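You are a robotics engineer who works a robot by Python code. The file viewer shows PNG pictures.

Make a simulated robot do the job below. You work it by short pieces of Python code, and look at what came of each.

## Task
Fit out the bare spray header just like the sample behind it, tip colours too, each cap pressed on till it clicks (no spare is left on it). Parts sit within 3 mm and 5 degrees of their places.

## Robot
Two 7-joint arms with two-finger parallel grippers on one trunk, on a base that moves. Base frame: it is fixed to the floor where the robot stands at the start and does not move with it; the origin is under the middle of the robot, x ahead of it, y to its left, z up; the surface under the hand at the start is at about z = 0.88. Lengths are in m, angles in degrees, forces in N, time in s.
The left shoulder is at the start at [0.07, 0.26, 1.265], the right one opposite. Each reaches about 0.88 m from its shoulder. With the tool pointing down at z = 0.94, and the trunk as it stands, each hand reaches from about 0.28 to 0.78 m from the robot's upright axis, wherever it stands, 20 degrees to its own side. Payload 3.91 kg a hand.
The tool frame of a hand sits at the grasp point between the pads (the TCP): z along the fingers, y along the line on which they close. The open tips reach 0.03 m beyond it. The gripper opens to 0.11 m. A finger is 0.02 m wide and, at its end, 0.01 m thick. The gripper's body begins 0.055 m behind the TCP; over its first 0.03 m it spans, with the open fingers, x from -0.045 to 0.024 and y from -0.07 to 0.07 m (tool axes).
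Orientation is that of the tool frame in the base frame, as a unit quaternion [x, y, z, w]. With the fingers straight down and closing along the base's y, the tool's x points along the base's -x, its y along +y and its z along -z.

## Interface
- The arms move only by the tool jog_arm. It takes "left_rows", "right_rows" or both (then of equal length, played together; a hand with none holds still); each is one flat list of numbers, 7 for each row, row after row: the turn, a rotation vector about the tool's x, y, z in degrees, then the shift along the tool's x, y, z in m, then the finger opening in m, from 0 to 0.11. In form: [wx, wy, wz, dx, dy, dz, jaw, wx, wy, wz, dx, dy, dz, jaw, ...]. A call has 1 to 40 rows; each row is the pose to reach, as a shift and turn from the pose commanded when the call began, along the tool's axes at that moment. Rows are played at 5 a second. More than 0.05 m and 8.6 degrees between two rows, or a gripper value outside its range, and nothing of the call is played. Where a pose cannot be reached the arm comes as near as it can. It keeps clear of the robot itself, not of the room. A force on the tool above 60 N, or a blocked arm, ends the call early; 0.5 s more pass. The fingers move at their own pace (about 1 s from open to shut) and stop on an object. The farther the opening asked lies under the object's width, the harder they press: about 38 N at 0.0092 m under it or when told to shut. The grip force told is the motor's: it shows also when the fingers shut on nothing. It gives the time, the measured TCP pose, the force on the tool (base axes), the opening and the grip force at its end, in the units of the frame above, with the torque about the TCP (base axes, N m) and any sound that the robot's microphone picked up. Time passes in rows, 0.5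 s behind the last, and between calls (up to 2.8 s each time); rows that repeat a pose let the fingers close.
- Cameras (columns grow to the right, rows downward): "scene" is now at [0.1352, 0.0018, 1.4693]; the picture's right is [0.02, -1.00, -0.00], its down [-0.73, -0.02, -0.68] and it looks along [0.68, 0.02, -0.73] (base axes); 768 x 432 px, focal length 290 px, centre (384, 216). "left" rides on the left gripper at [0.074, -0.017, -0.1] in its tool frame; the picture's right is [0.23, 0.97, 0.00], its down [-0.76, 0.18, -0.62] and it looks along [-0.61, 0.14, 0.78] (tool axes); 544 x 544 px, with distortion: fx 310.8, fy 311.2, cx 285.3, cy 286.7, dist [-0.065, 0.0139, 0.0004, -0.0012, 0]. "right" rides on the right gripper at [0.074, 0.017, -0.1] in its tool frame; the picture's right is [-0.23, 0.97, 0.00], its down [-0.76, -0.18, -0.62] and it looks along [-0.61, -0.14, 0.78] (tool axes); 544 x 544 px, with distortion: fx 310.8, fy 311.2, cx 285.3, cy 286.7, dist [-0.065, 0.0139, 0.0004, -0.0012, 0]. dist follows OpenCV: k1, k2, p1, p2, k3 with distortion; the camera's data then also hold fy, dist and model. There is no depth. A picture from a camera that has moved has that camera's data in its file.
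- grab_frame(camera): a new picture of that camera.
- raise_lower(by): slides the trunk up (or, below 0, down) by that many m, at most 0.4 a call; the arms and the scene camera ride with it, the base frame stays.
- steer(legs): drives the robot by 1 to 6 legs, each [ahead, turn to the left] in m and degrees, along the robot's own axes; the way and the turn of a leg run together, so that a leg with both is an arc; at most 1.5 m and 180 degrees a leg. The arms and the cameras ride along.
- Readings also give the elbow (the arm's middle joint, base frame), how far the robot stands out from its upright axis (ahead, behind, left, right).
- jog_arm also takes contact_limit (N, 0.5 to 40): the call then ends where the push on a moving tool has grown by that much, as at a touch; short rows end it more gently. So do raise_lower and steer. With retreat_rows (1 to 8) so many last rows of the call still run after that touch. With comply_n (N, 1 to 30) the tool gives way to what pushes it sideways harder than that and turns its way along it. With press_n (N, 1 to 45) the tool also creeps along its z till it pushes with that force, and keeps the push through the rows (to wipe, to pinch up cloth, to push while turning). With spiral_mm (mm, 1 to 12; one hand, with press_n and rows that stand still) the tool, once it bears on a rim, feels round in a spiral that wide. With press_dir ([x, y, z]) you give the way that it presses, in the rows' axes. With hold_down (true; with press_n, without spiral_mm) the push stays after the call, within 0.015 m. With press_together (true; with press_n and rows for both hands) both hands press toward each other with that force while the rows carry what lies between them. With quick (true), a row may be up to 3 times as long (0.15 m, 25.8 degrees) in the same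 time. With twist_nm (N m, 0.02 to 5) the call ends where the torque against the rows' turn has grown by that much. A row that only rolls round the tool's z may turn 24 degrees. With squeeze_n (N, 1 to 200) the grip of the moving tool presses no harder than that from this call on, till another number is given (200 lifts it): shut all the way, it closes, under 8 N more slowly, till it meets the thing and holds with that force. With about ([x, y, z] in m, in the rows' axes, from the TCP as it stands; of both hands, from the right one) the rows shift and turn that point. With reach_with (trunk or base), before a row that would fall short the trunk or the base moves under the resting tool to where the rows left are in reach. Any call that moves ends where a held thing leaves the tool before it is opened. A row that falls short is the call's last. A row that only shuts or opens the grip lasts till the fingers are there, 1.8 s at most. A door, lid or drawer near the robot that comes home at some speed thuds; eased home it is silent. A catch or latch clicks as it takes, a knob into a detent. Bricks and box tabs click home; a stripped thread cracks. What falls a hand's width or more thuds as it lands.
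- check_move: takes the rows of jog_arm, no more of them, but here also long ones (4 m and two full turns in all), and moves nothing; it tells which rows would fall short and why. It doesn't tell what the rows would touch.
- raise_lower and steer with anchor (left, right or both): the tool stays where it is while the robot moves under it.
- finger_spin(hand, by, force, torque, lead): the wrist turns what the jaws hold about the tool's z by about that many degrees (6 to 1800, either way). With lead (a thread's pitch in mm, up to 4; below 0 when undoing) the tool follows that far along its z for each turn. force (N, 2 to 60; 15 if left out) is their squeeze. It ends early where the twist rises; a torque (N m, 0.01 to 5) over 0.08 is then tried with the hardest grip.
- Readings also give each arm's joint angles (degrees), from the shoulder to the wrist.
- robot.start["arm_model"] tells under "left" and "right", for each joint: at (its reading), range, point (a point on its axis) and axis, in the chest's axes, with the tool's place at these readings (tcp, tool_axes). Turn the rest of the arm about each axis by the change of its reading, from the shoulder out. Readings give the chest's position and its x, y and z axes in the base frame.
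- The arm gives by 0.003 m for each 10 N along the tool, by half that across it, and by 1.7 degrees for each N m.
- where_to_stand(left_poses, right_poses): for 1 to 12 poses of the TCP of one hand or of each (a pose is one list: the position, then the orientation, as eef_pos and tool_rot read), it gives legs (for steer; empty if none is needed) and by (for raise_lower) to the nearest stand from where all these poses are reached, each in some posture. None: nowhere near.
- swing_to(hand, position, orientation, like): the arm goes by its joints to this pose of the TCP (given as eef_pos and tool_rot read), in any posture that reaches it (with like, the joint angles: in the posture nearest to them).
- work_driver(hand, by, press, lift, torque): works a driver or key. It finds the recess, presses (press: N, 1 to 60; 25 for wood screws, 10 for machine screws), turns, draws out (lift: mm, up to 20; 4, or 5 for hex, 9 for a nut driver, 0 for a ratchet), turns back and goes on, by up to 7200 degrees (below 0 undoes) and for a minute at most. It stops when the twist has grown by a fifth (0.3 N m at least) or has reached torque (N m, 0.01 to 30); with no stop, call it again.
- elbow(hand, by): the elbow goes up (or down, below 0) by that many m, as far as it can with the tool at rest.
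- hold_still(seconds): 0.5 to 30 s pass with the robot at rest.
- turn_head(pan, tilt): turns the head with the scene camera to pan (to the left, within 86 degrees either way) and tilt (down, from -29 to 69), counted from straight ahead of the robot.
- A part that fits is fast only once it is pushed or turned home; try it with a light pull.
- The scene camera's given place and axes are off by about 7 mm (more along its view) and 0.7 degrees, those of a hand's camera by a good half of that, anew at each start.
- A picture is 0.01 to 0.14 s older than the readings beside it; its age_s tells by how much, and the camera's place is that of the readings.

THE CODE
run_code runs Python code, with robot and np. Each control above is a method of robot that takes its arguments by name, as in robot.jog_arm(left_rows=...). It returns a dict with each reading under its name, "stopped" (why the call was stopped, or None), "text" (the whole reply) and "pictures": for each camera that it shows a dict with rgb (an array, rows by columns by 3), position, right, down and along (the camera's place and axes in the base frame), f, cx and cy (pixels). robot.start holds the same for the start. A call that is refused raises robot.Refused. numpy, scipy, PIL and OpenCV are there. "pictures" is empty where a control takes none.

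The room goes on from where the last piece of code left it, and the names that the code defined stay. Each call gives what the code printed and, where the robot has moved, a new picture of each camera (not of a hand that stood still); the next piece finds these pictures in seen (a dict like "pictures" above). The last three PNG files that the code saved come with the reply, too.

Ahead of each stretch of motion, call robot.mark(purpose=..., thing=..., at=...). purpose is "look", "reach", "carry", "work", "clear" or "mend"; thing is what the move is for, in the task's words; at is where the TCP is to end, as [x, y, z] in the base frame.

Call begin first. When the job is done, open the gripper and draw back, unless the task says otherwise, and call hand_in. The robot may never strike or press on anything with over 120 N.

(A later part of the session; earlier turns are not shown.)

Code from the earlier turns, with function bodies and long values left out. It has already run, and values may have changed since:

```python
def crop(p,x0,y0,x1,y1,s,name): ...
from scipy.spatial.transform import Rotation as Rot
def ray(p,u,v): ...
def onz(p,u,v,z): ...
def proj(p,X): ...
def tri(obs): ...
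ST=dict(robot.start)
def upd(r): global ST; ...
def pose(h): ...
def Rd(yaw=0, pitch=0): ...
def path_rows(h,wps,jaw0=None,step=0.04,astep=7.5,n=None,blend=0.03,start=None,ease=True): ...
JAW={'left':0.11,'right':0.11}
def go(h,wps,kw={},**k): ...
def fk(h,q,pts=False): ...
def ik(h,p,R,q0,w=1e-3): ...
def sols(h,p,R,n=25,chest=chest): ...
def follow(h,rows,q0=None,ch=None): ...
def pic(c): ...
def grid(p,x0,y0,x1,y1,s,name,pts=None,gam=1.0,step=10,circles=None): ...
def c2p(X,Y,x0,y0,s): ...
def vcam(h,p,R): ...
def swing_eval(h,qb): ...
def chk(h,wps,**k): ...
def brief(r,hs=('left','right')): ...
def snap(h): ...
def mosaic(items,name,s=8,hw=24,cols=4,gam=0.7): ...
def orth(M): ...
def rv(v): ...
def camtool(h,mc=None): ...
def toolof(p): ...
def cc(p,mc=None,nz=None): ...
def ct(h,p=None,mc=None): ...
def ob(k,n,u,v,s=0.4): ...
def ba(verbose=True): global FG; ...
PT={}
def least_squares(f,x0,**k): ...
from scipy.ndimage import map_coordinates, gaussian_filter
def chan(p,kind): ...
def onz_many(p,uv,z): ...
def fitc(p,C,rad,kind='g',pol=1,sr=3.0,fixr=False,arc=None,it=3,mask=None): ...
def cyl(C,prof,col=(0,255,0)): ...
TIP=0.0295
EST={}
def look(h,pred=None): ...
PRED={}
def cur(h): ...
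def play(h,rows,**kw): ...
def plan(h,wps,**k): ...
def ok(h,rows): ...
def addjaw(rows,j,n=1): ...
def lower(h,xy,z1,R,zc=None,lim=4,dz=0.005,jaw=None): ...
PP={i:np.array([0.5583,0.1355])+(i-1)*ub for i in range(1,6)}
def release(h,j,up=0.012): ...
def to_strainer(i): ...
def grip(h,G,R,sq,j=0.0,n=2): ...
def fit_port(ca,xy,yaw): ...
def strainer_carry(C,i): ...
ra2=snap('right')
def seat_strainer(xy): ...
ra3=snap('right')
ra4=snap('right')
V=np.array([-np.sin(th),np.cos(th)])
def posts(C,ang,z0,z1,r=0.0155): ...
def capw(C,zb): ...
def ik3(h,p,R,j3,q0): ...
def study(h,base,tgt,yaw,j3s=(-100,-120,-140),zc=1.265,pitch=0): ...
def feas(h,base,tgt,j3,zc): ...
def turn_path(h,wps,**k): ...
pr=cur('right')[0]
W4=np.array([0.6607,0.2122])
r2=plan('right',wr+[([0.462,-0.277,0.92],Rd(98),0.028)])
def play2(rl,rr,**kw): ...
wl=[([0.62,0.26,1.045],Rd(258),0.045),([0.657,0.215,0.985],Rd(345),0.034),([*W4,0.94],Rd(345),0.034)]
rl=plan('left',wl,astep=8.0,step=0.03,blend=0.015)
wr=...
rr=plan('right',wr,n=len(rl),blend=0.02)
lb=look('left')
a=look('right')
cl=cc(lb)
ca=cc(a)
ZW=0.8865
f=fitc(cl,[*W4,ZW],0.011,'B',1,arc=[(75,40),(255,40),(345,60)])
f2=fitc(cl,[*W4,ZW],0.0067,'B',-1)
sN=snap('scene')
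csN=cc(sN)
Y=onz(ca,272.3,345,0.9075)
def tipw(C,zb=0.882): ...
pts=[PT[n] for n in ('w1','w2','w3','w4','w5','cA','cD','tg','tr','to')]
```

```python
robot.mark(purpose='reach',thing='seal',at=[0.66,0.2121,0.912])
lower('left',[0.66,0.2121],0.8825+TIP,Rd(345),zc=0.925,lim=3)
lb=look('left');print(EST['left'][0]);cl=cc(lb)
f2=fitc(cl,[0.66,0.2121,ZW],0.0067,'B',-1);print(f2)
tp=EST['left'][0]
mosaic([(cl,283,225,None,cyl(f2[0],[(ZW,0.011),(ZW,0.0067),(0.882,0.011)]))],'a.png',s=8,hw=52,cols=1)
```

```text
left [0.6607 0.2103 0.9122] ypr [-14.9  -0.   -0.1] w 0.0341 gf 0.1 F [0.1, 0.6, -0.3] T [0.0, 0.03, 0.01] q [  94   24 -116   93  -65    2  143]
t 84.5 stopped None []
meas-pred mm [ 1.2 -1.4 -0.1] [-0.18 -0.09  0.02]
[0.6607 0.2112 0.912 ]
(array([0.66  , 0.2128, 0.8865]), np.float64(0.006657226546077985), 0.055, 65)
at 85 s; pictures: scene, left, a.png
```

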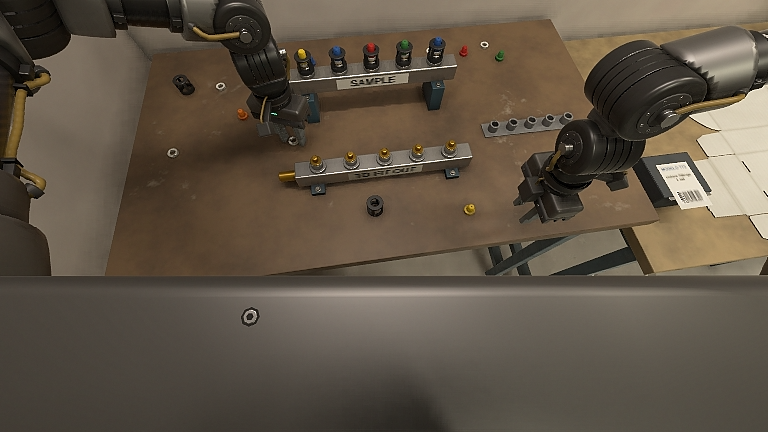

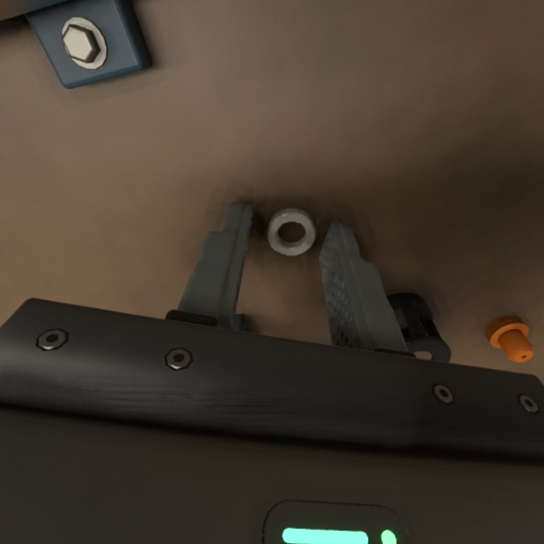

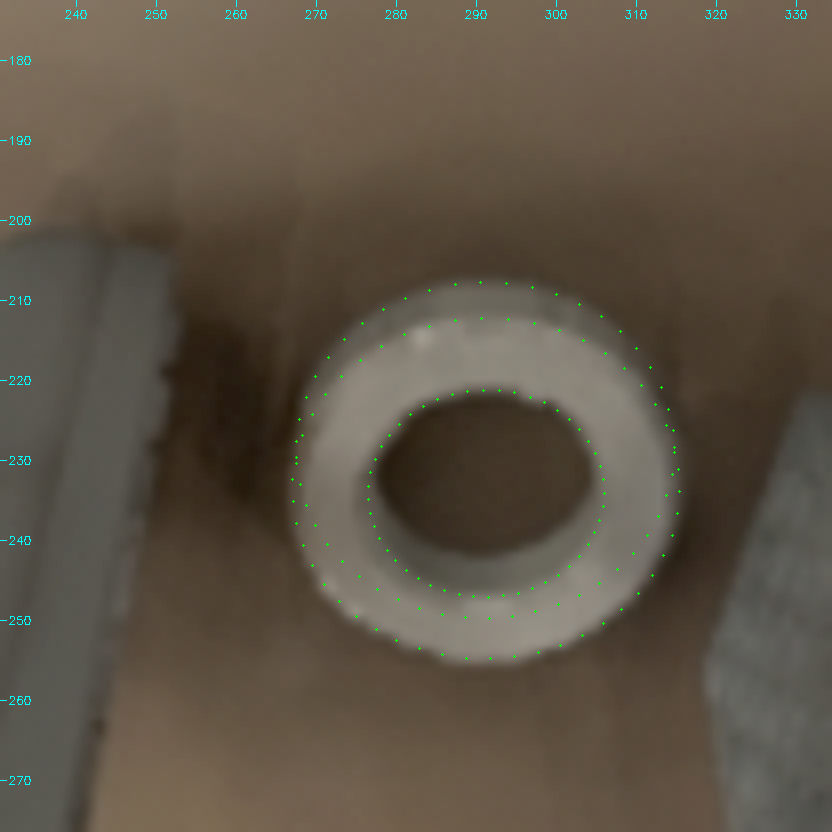

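```python
r=play('left',[[0,0,0,0,0,0,0.0]],squeeze_n=12)
def inhand_washer(h,p,z=0.0255):
    c=ct(h,p)
    f=fitc(c,[0,0,z],0.0067,'B',-1,sr=5,it=4);g=fitc(c,f[0],0.0111,'B',1,arc=(180,50),fixr=True)
    print('in hand',f,g);return f[0],c
lb=look('left');o,c=inhand_washer('left',lb)
im1=(c,285,232,None,cyl(o,[(0.0255,0.0067),(0.0255,0.011),(0.030,0.011)]))
assert 0.019<ST['left_gripper_width']<0.024
p0=cur('left')[0];H=np.array([*PP[1],1.015])
rl=plan('left',[(p0+[0,0,0.03],Rd(345),0),(p0+[-0.02,-0.01,0.09],Rd(330),0),(H+[0.01,0.01,0.015],Rd(292),0),(H,Rd(290),0)],step=0.03,astep=8,blend=0.02)
rl=np.vstack([[0,0,0,0,0,-0.004,0],rl])
pr=cur('right')[0]
rr=plan('right',[([0.47,-0.235,0.965],Rd(98),0.028),([0.4805,-0.1847,0.96],Rd(98),0.028),([0.4805,-0.1847,0.942],Rd(98),0.028)],n=len(rl),blend=0.015)
robot.mark(purpose='carry',thing='seal',at=[H[0],H[1],0.985])
play2(rl,rr)
lb=look('left');a=look('right');cl=cc(lb);ca=cc(a);o,c=inhand_washer('left',lb)
ZS=0.9545
def fit_str(cl,xy,yaw):
    near=(yaw+180)%360
    f1=fitc(cl,[*xy,0.937],0.017,'g',1,arc=(near,100),sr=4);f2=fitc(cl,[*xy,ZS-0.001],0.0112,'y',1,arc=(near,95),sr=4,fixr=True)
    print('shoulder',f1,'\nflange',f2);return f1,f2
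F=fit_str(cl,PP[1],290);print(EST['left'][0],EST['right'][0])
def strw(C): return cyl(C,[(ZS,0.011),(ZS,0.0055),(ZS+0.0102,0.004)])
mosaic([im1,(cl,285,220,None,strw(F[1][0])+cyl(F[0][0],[(0.937,0.017)],(255,0,0))),(ca,288,228,None,tipw([0.4805,-0.1847]))],'a.png',s=7,hw=48,cols=3)
```

```text
left [0.6607 0.2107 0.9124] ypr [-14.9  -0.   -0.1] w 0.0217 gf 10.9 F [0.4, -0.4, -0.9] T [0.0, 0.02, 0.0] q [  94   25 -116   93  -66    2  143]
t 85.9 stopped None []
meas-pred mm [ 0.5 -0.2  0.2] [-0.  0.  0.]
in hand (array([0.0004, 0.0001, 0.0255]), np.float64(0.0072282052035234955), 0.111, 41) (array([ 0.0009, -0.0002,  0.0255]), 0.0111, 0.16, 21)
left [0.5574 0.134  1.0155] ypr [-70.    0.2  -0.1] w 0.0217 gf 10.8 F [0.4, -0.4, 0.5] T [-0.01, 0.0, 0.0] q [ 106   19 -110  120  -70    6  119]
right [ 0.4817 -0.1856  0.9404] ypr [97.9  0.1  0.1] w 0.0282 gf 0.1 F [-0.6, -0.4, -0.8] T [0.04, -0.01, -0.02] q [  97   24 -117  135  -68  -11   99]
t 88.8 stopped None []
meas-pred mm [-0.9 -0.4 -0.2] [ 0.13  0.17 -0.03]
meas-pred mm [ 0.5 -0.7 -1.6] [-0.02  0.09 -0.04]
in hand (array([ 0.    , -0.0003,  0.0255]), np.float64(0.0069541199340311475), 0.064, 39) (array([ 0.0004, -0.0014,  0.0255]), 0.0111, 0.078, 11)
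shoulder (array([0.5583, 0.1365, 0.937 ]), np.float64(0.016851699393747723), 0.102, 40) 
flange (array([0.5591, 0.1364, 0.9535]), 0.0112, 0.057, 39)
[0.5578 0.1353 1.0149] [ 0.4808 -0.1851  0.9411]
at 89 s; pictures: scene, right, left
```

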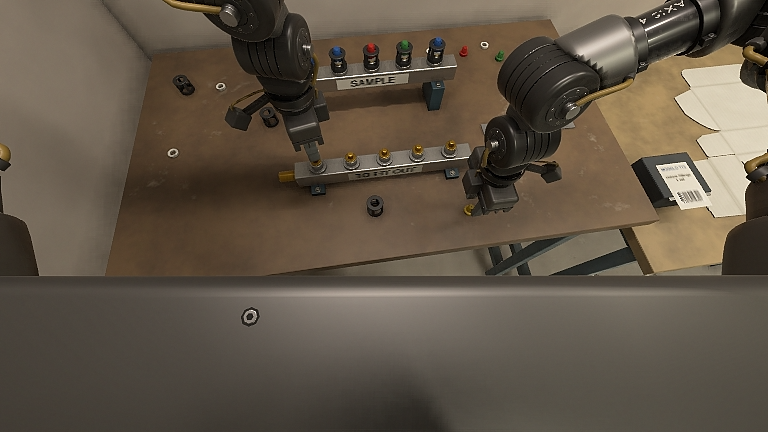

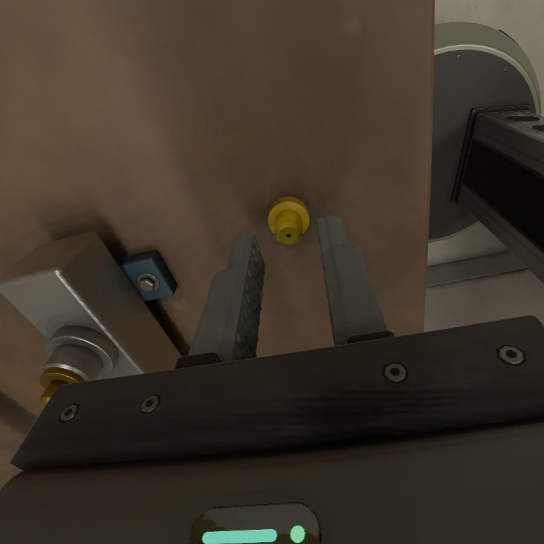

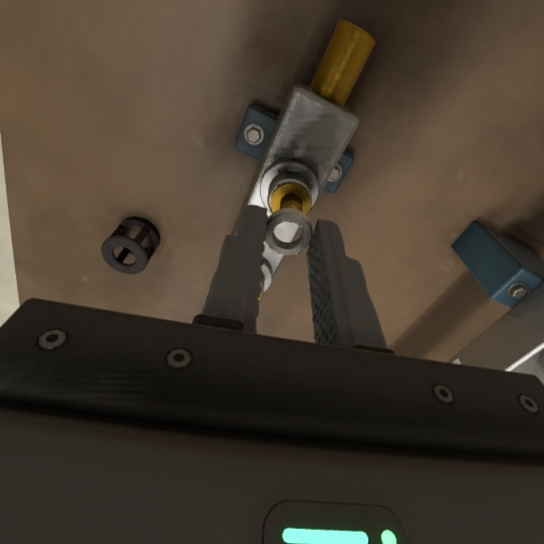

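View /workdir/runs/start0/a.png

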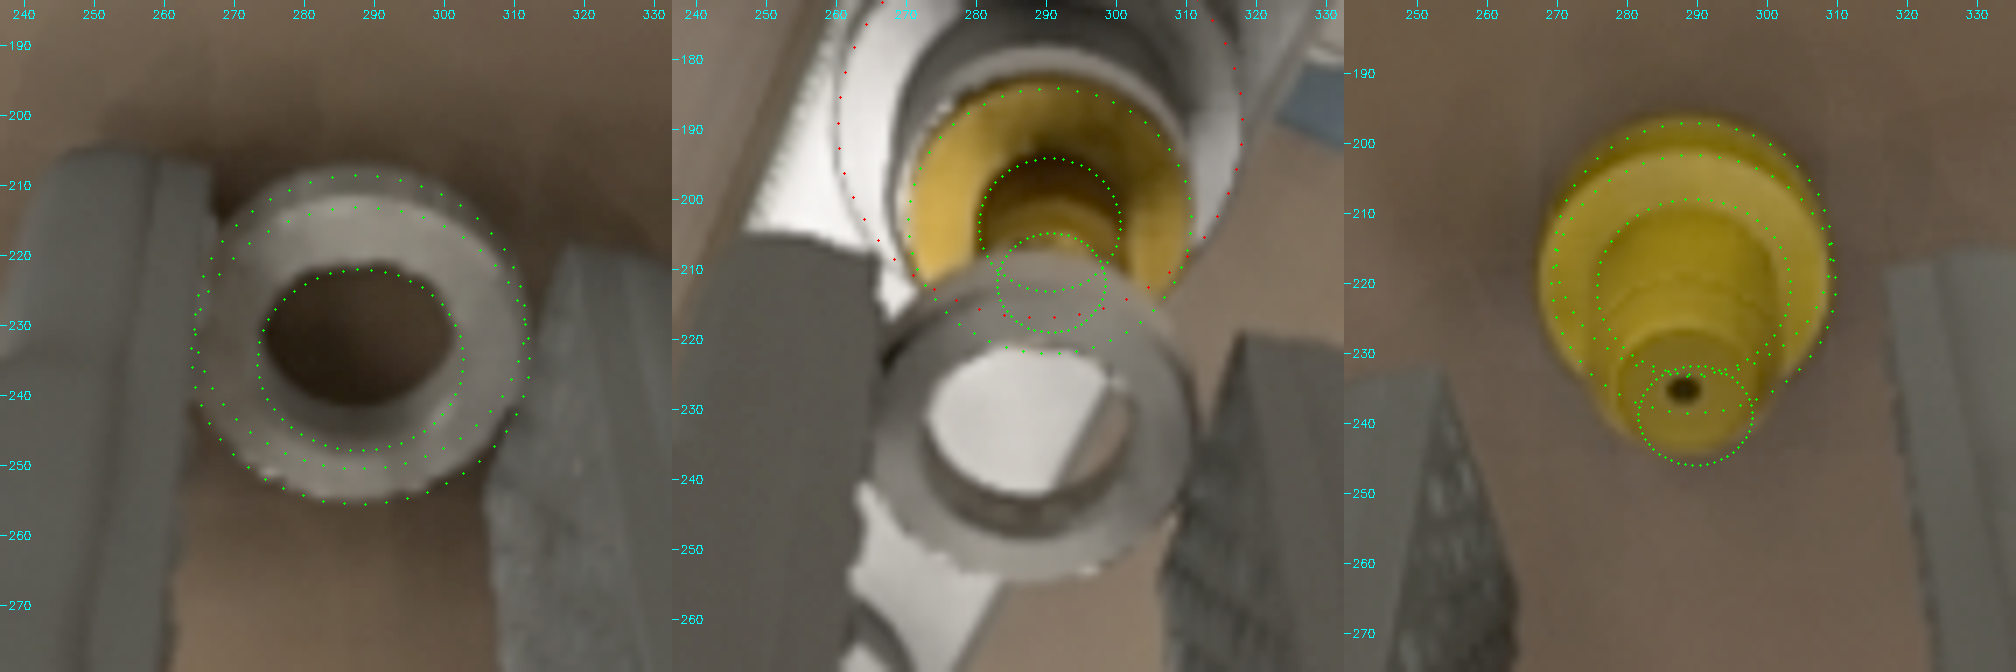

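```python
lb1=lb
xy=F[1][0][:2]-Rd(290).apply([0.0009,-0.0002,0])[:2]
lower('left',xy,0.982,Rd(290),lim=3)
lb=look('left');cl=cc(lb);print(EST['left'][0])
mosaic([(cl,285,228,None,strw(F[1][0])),(cc(look('right')),288,222)],'a.png',s=8,hw=48,cols=2)
```

```text
left [0.5586 0.136  0.9883] ypr [-70.    0.1   0.3] w 0.0217 gf 11.2 F [0.2, 0.3, 0.0] T [0.04, -0.02, 0.03] q [ 103   19 -112  118  -69    2  118]
t 90.9 stopped stopped in row 7 (left hand): the force on the tool changed by as much as was asked; the commanded pose now lies on the row's line, as far along as the tool got ["stopped in row 7 (left hand): the force on the tool changed by as much as was asked; the commanded pose now lies on the row's line, as far along as the tool got"]
[0.5589 0.1357 0.9875]
at 91 s; pictures: scene, left, a.png
```

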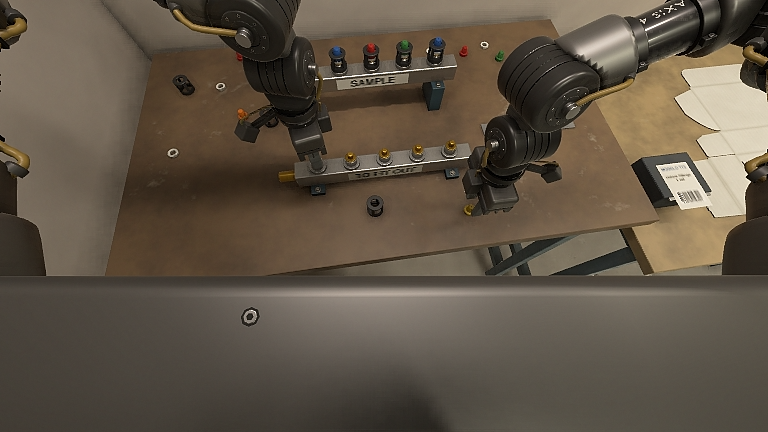

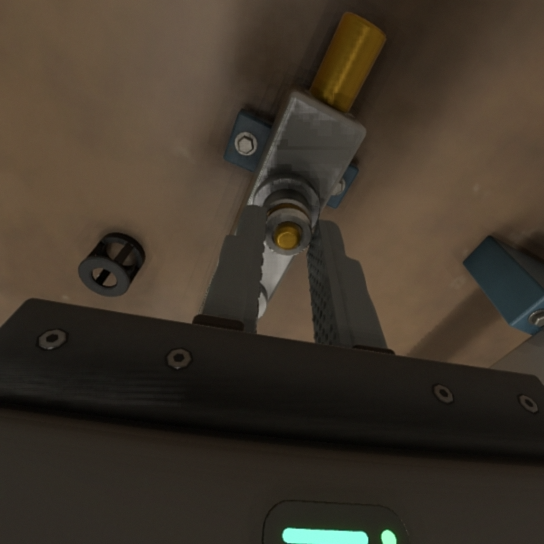

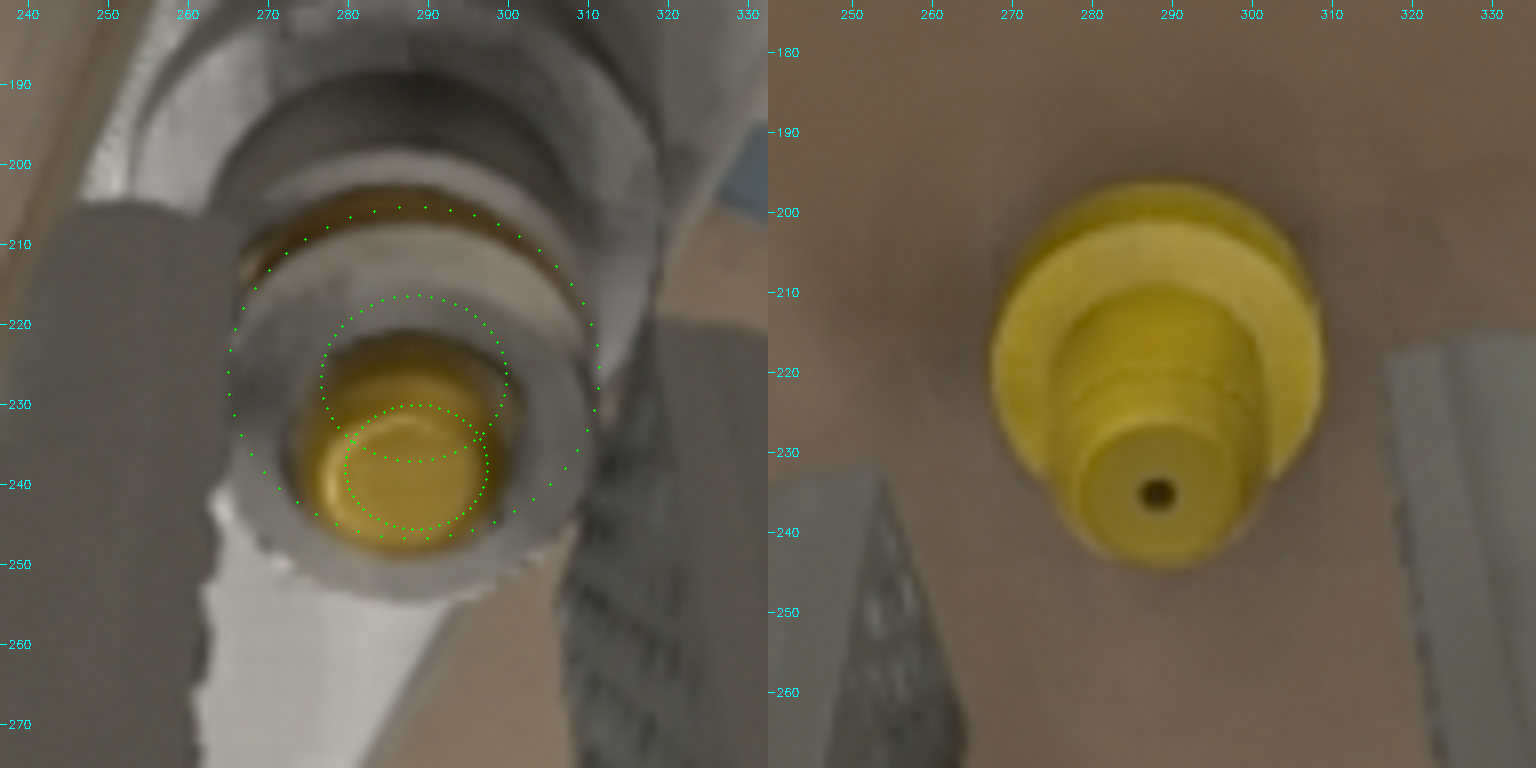

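```python
release('left',0.032)
lb=look('left');cl=cc(lb);print(EST['left'][0])
mosaic([(cl,285,228,None,strw(F[1][0])+cyl(F[1][0],[(ZS+0.0045,0.011)],(255,0,0)))],'a.png',s=9,hw=48,cols=1)
```

```text
left [0.5587 0.136  0.9882] ypr [-70.    0.1   0.3] w 0.0317 gf 0.0 F [-0.8, -0.2, 0.0] T [0.02, -0.02, 0.01] q [ 103   19 -112  118  -69    2  118]
t 91.4 stopped None []
meas-pred mm [ 0.1  0.  -0.1] [0.   0.   0.01]
[0.5589 0.1357 0.9875]
at 91 s; pictures: scene, left, a.png
```

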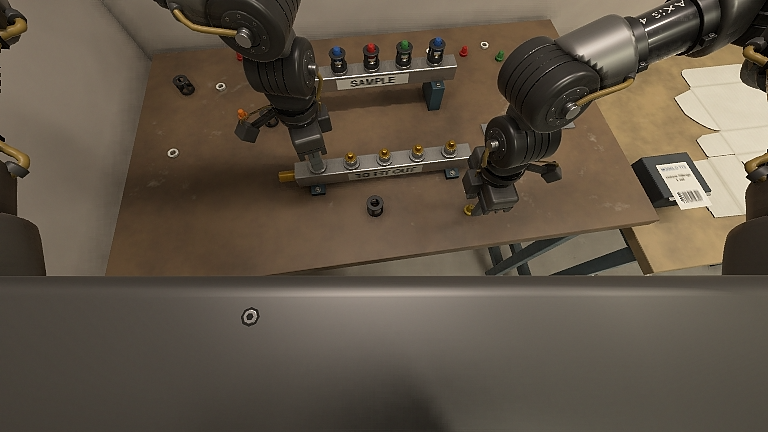

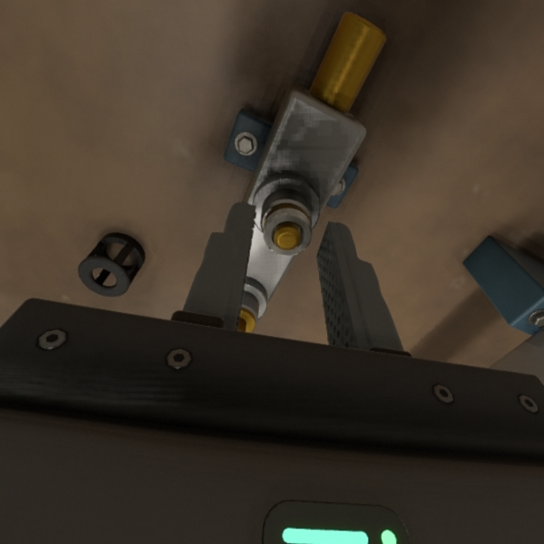

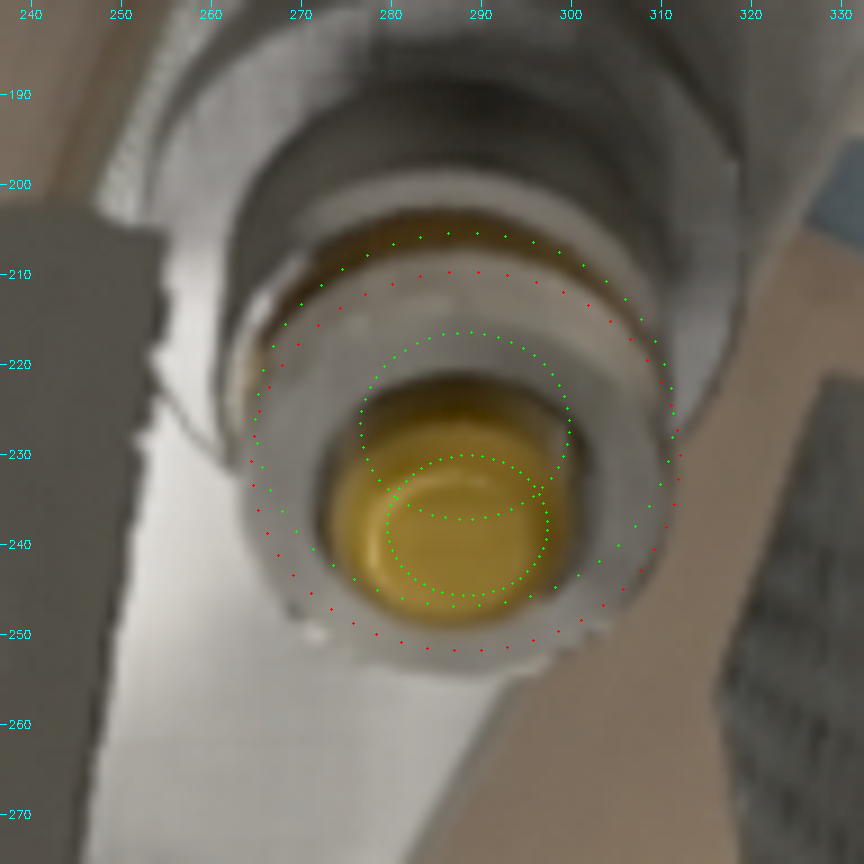

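```python
def tipw(C,zb=0.882): return cyl(C,[(zb,0.011),(zb+0.006,0.011),(zb+0.006,0.007),(zb+0.0228,0.005),(zb+0.0228,0.001)])
def fit_tip(ca,xy,yaw,kind):
    f1=fitc(ca,[*xy,0.888],0.011,kind,1,arc=[((yaw+90)%360,28),((yaw+270)%360,28)],sr=4)
    f2=fitc(ca,[f1[0][0],f1[0][1],0.882],0.0111,kind,1,arc=((yaw+180)%360,75),sr=4,fixr=True)
    print('tip',f1,f2);return f2[0][:2]
a=look('right');ca=cc(a);Y=fit_tip(ca,[0.4808,-0.1847],98,'y');print(EST['right'][0],onz(ca,288.2,235.2,0.9048))
mosaic([(ca,288,222,None,tipw(Y))],'a.png',s=9,hw=40,cols=1)
pl=cur('left')[0]
rl=plan('left',[(pl+[0,0,0.045],Rd(290),0.032),([0.62,0.22,1.08],Rd(290),0.04),([0.69,0.29,1.11],Rd(290),0.048)],step=0.03,blend=0.02)
G=np.array([*Y,0.888+0.002+TIP])
rr=plan('right',[(G+[0,0,0.012],Rd(98),0.028),(G,Rd(98),0.028)],n=len(rl),blend=0.004)
robot.mark(purpose='reach',thing='yellow tip',at=list(G))
play2(rl,rr);print(np.array(ST['left_elbow'][:2])@V)
a=look('right');ca=cc(a);Y2=fit_tip(ca,Y,98,'y');print(EST['right'][0])
mosaic([(ca,288,240,None,tipw(Y2))],'b.png',s=9,hw=44,cols=1)
```

```text
tip (array([ 0.4813, -0.1856,  0.888 ]), np.float64(0.011196248408565786), 0.04, 23) (array([ 0.4812, -0.1855,  0.882 ]), 0.0111, 0.05, 29)
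[ 0.4809 -0.1855  0.9406] [ 0.4813 -0.1859  0.9048]
left [0.6917 0.2906 1.1099] ypr [-70.   -0.1  -0.3] w 0.0505 gf 0.1 F [-0.3, -0.7, 0.1] T [0.0, -0.02, -0.01] q [ 120   30 -124   90  -72   26   77]
right [ 0.4808 -0.186   0.9195] ypr [97.9  0.   0. ] w 0.0282 gf 0.1 F [0.2, 0.2, 0.1] T [0.01, 0.0, -0.01] q [  94   24 -118  133  -68  -14   97]
t 94.5 stopped None []
0.3523879754866553
meas-pred mm [-0.2 -0.1  0.2] [ 0.01 -0.01 -0.13]
tip (array([ 0.4814, -0.1855,  0.888 ]), np.float64(0.01120846944159134), 0.047, 24) (array([ 0.4814, -0.1855,  0.882 ]), 0.0111, 0.055, 30)
[ 0.4811 -0.1856  0.9196]
at 95 s; pictures: scene, right, left, a.png, b.png
```

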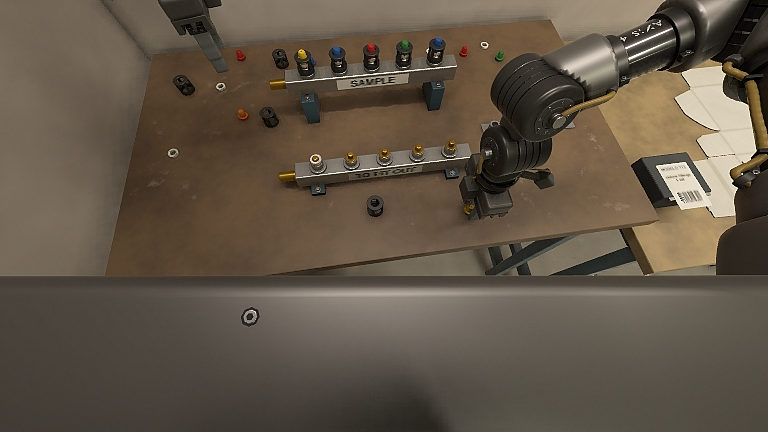

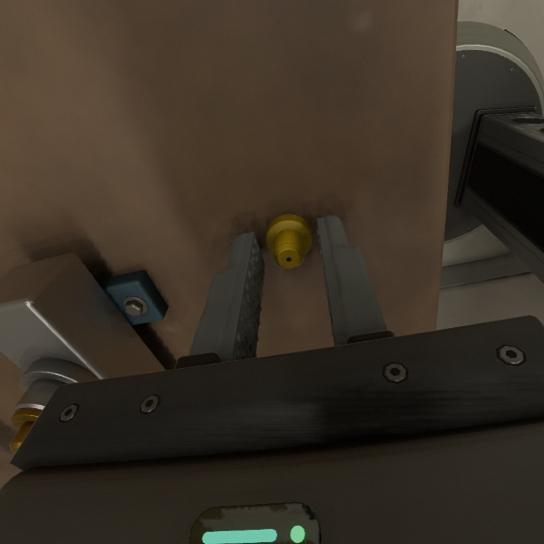

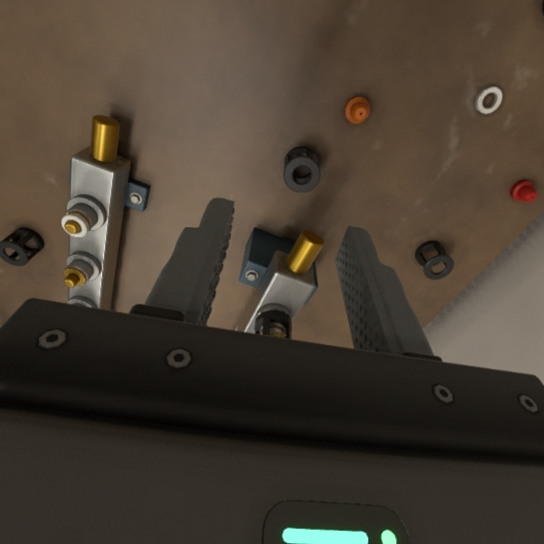

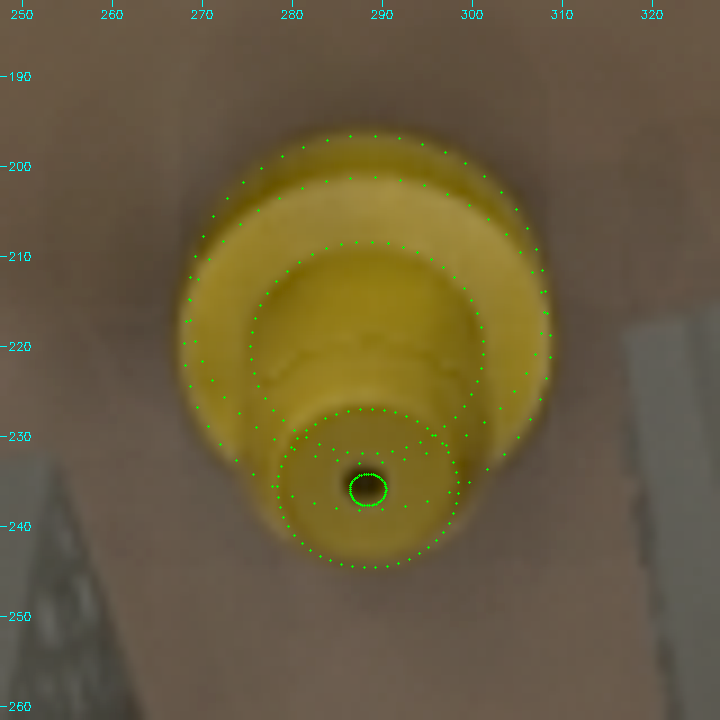

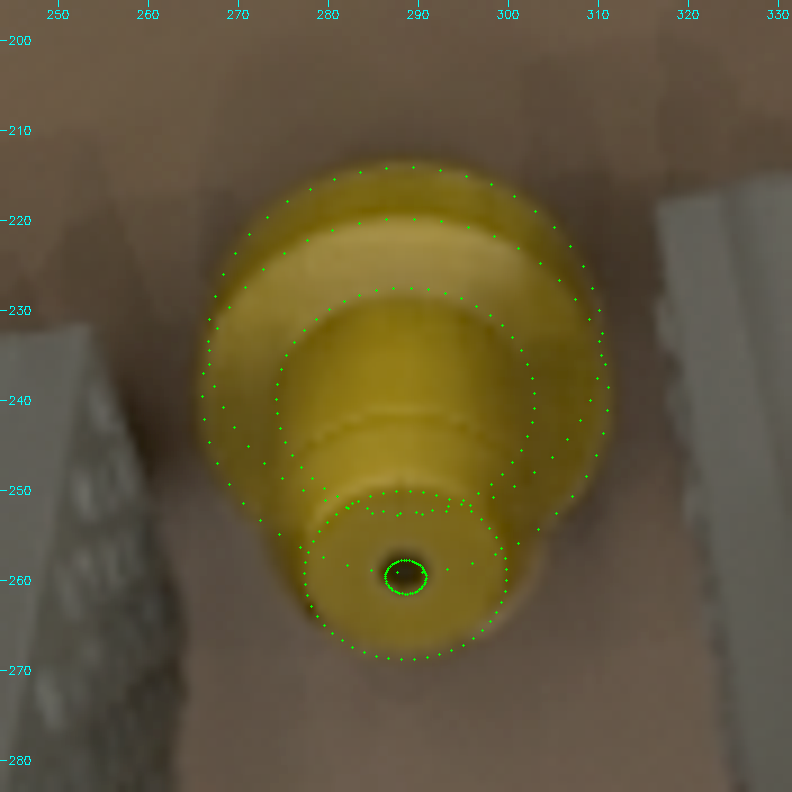

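```python
lL=snap('left')
r=play('right',[[0,0,0,0,0,0,0.0]],squeeze_n=15)
assert 0.012<ST['right_gripper_width']<0.016
b=look('right');HB=b['_t'][0][2]-0.882;print('bottom below TCP',HB)
p0=cur('right')[0];H=np.array([*PP[1],1.03])
rows=plan('right',[(p0+[0,0,0.04],Rd(98),0),([0.50,-0.10,1.03],Rd(98),0),(H+[0,0,0.012],Rd(98),0),(H,Rd(98),0)],step=0.035,blend=0.025)
robot.mark(purpose='carry',thing='yellow tip',at=[H[0],H[1],0.999])
play('right',ok('right',rows))
a=look('right');ca=cc(a);print(EST['right'][0])
def inhand_tip(h,p,HB,kind):
    c=ct(h,p);f=fitc(c,[0,0,HB-0.0223],0.0012,'g',-1,sr=3,it=2);print('hole',f);return f[0],c
o,c=inhand_tip('right',a,HB,'y')
F=fit_str(ca,PP[1],98)
def stackw(C): return cyl(C,[(0.961,0.011),(0.961,0.0067),(0.9665,0.004)])
mosaic([(ct('right',b),288,235,None,cyl(o,[(HB,0.011),(HB-0.006,0.011),(HB-0.0223,0.005)])),(ca,288,222,None,stackw(F[1][0])+cyl(F[0][0],[(0.937,0.017)],(255,0,0))+cyl(F[1][0],[(0.9535,0.0112)],(0,0,255)))],'a.png',s=8,hw=56,cols=2)
```

```text
right [ 0.4813 -0.1858  0.9192] ypr [97.9  0.1  0.1] w 0.0134 gf 14.6 F [-0.1, 1.3, 0.5] T [-0.01, 0.01, -0.01] q [  94   24 -118  132  -68  -14   96]
t 95.7 stopped None []
meas-pred mm [ 0.2 -0.3  0.2] [-0.02  0.11 -0.01]
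bottom below TCP 0.03775943460410214
right [0.5575 0.1366 1.0289] ypr [97.9  0.1  0.1] w 0.0134 gf 13.9 F [0.7, -0.2, 0.5] T [-0.02, -0.03, 0.0] q [ 107  -22 -107   78  -70   20   93]
t 99.1 stopped None []
meas-pred mm [-0.5  1.4 -0. ] [-0.05  0.08 -0.16]
[0.558  0.1363 1.03  ]
hole (array([-0.0002, -0.    ,  0.0155]), np.float64(0.0011299219612967506), 0.04, 72)
shoulder (array([0.5582, 0.1352, 0.937 ]), np.float64(0.01688617858877136), 0.099, 38) 
flange (array([0.5592, 0.1344, 0.9535]), 0.0112, 0.138, 37)
at 99 s; pictures: scene, right, a.png
```

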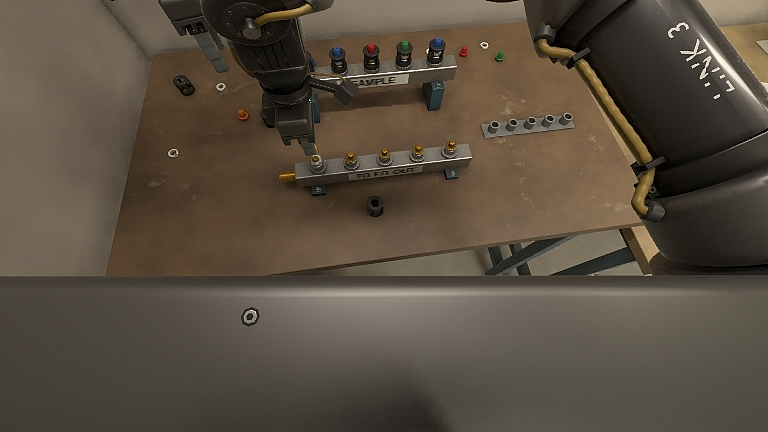

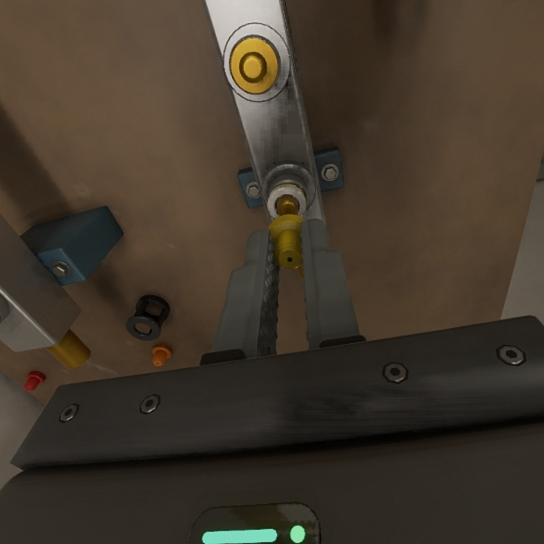

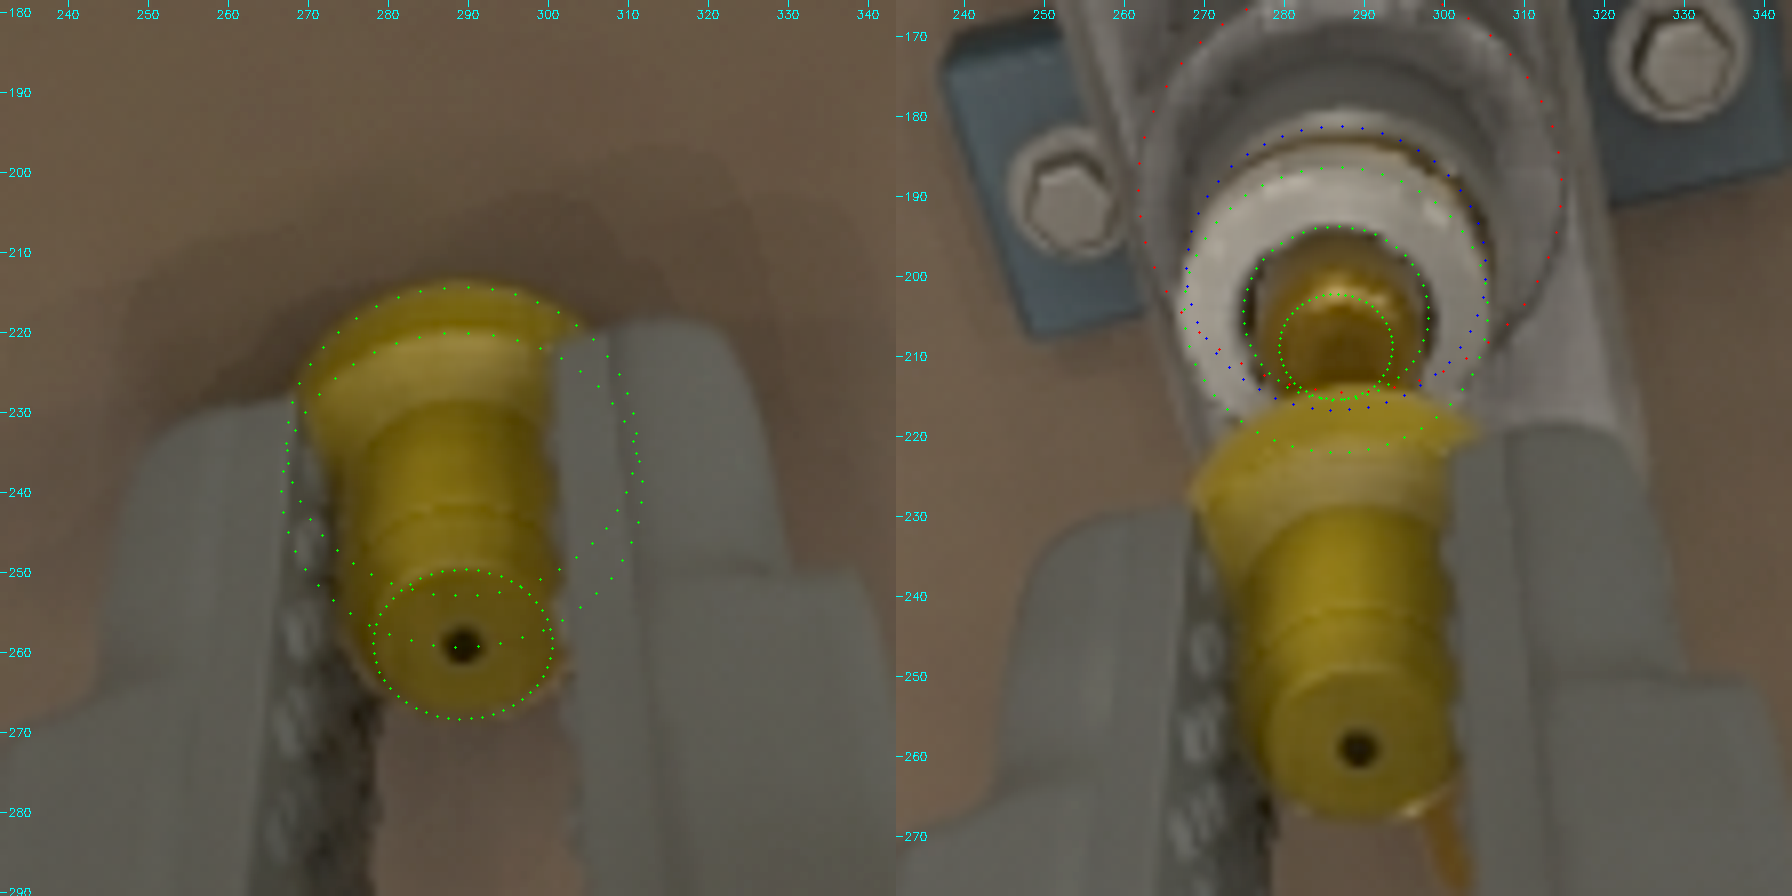

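```python
rt1=a
lower('right',np.array([0.5588,0.1347])-Rd(98).apply([o[0],o[1],0])[:2],0.995,Rd(98),lim=3)
a=look('right');print(EST['right'][0]);lb=look('left')
mosaic([(cc(a),288,230),(cc(lb),75,228)],'a.png',s=8,hw=48,cols=2)
```

```text
right [0.5584 0.1351 1.0006] ypr [98.4  0.1 -0.4] w 0.0134 gf 14.7 F [0.2, -0.8, 0.1] T [0.0, 0.0, 0.03] q [ 104  -22 -111   78  -67   18   93]
t 101.2 stopped stopped in row 7 (right hand): the force on the tool changed by as much as was asked; the commanded pose now lies on the row's line, as far along as the tool got ["stopped in row 7 (right hand): the force on the tool changed by as much as was asked; the commanded pose now lies on the row's line, as far along as the tool got"]
[0.5586 0.135  1.001 ]
meas-pred mm [ 0.3  2.  -1.4] [-0.25  0.33 -0.14]
at 101 s; pictures: scene, right, a.png
```

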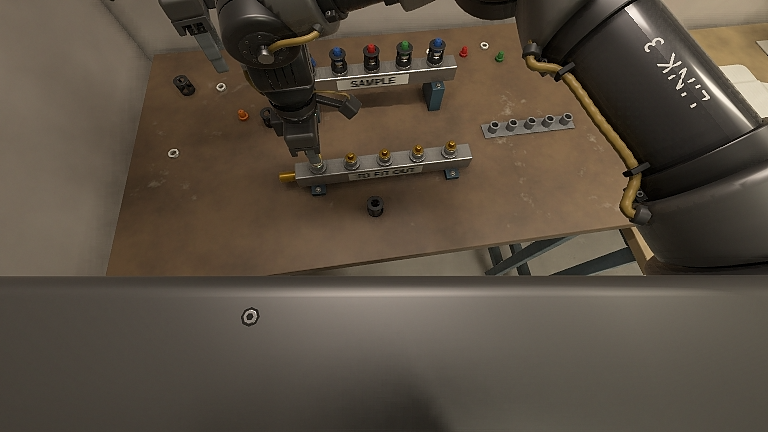

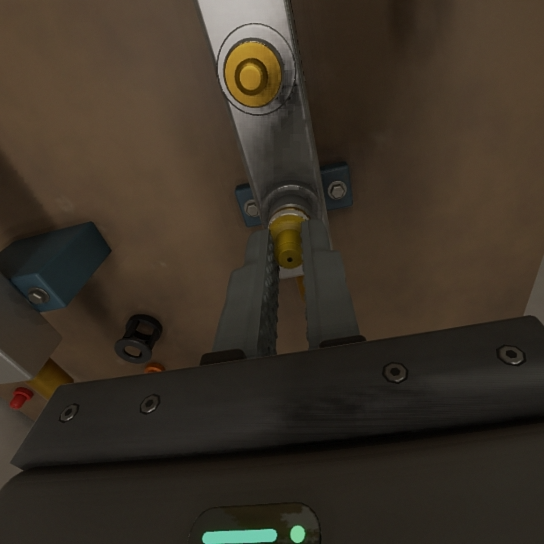

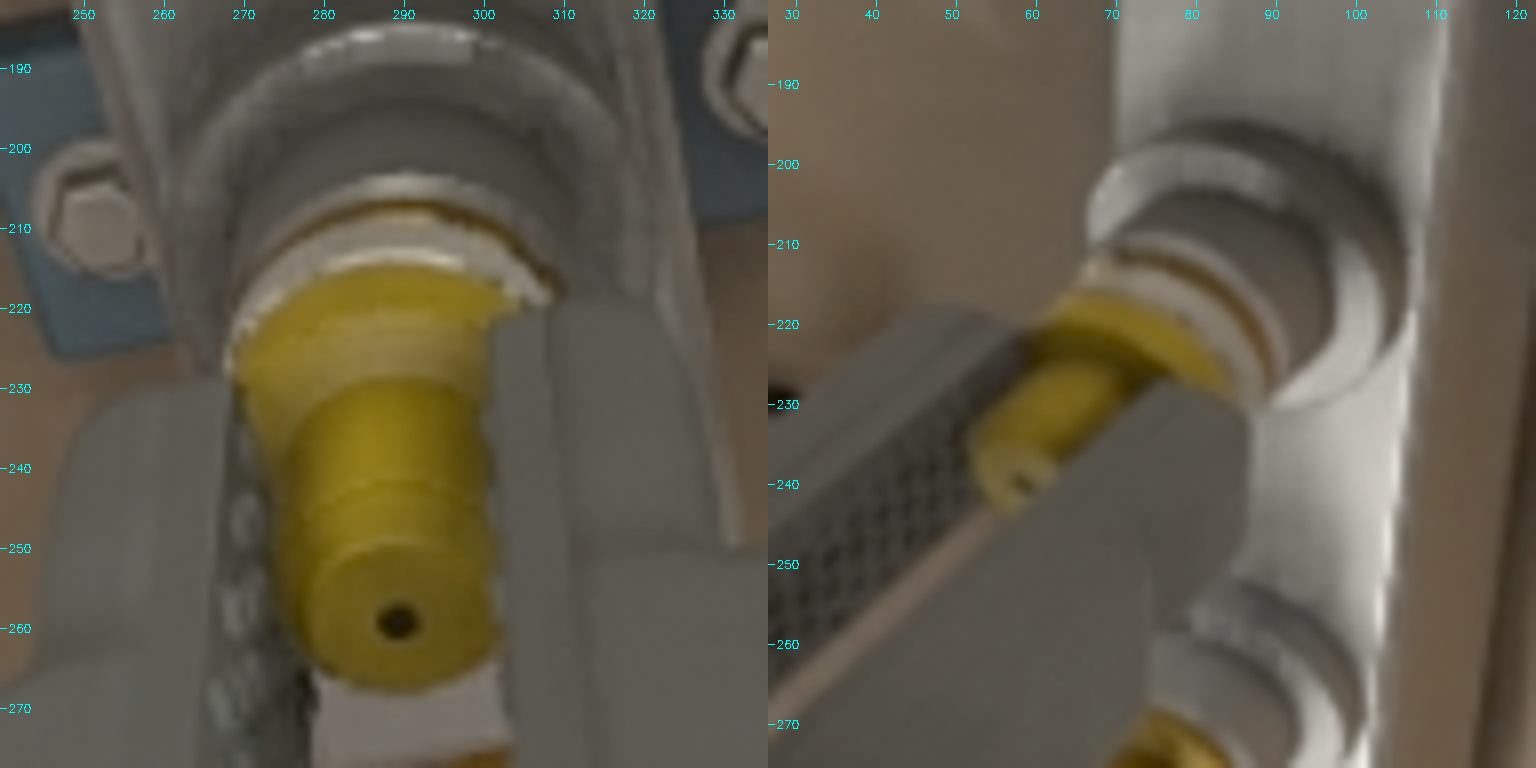

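```python
release('right',0.028)
p0=cur('right')[0];CA_=np.array([0.4843,0.0157])
robot.mark(purpose='reach',thing='cap',at=[*CA_,0.916])
rows=plan('right',[(p0+[0,0,0.035],Rd(98),0.028),([0.495,0.04,1.025],Rd(98),0.046),([*CA_,1.0],Rd(98),0.046),([*CA_,0.962],Rd(98),0.046)],step=0.03,blend=0.015)
rows=np.vstack([[0,0,0,0,0,-0.006,0.028],rows])
play('right',ok('right',rows))
a=look('right');ca=cc(a);print(EST['right'][0])
ZC=0.918
def fit_cap(ca,xy,yaw):
    k=[1,0,-1.1]
    f1=fitc(ca,[*xy,ZC],0.017,k,-1,arc=(yaw,110),sr=5);f2=fitc(ca,[f1[0][0],f1[0][1],0.882],0.017,'g',-1,arc=((yaw+180)%360,70),sr=4,fixr=True)
    print('cap',f1,f2);return f1[0][:2]
def post_angle(ca,C,zb=0.882,plot=False):
    """score of dark, colourless pixels along four posts, over their angle"""
    I=gaussian_filter(chan(ca,'g'),0.5);ang=np.arange(0,90,1.0);sc=[]
    cam=ca['position'];vd=np.degrees(np.arctan2(cam[1]-C[1],cam[0]-C[0]))
    for a_ in ang:
        P_=[[C[0]+r_*np.cos(np.radians(a_+90*k+d)),C[1]+r_*np.sin(np.radians(a_+90*k+d)),zb+z] for k in range(4) for d in (-8,0,8) for r_ in (0.014,0.016) for z in np.linspace(0.013,0.031,7)]
        uv=proj(ca,P_);sc.append(map_coordinates(I,[uv[:,1],uv[:,0]],order=1).mean())
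    sc=np.array(sc);s2=np.convolve(np.r_[sc[-3:],sc,sc[:3]],np.ones(7)/7,'valid');return ang[s2.argmin()],round(s2.min(),1),round(s2.max(),1)
def capw(C,zb=0.882): return cyl(C,[(zb,0.017),(zb+0.011,0.017),(zb+0.036,0.017),(zb+0.036,0.009)])
def posts(C,ang,zb=0.882): return [[C[0]+0.0165*np.cos(np.radians(ang+90*k+d)),C[1]+0.0165*np.sin(np.radians(ang+90*k+d)),zb+z] for k in range(4) for d in (-11,11) for z in (0.012,0.022)]
Cc=fit_cap(ca,CA_,98)
print([post_angle(c_,Cc) for c_ in (ca,cc(ra2),cc(ra3),cc(ra4),cc(lb1))])
pa=post_angle(ca,Cc)[0]
mosaic([(ca,288,222,posts(Cc,pa),capw(Cc)),(cc(ra3),421,195,posts(CA_,pa),capw(CA_))],'a.png',s=8,hw=52,cols=2,gam=0.55)
lb=look('left');mosaic([(cc(lb),75,228)],'b.png',s=8,hw=40,cols=1)
```

```text
right [0.5584 0.1349 1.0003] ypr [98.3  0.  -0.5] w 0.028 gf 0.0 F [-0.8, 0.0, 0.8] T [0.03, 0.0, -0.01] q [ 104  -22 -111   78  -67   18   93]
t 102.0 stopped None []
right [0.4842 0.015  0.9597] ypr [97.9 -0.2  0.1] w 0.0454 gf 0.1 F [0.4, -0.6, 0.9] T [-0.01, 0.01, 0.01] q [  99   -6 -109  114  -68    0  111]
t 104.6 stopped None []
meas-pred mm [-1.1 -0.1 -1.9] [ 0.24  0.13 -0.09]
[0.4836 0.0156 0.9609]
cap (array([0.4841, 0.0159, 0.918 ]), np.float64(0.017018689289980942), 0.206, 44) (array([0.4843, 0.0167, 0.882 ]), 0.017, 0.087, 28)
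[(np.float64(44.0), np.float64(15.4), np.float64(16.6)), (np.float64(75.0), np.float64(29.2), np.float64(32.5)), (np.float64(74.0), np.float64(23.8), np.float64(36.1)), (np.float64(73.0), np.float64(24.6), np.float64(39.2)), (np.float64(74.0), np.float64(30.3), np.float64(44.1))]
at 105 s; pictures: scene, right, a.png, b.png
```

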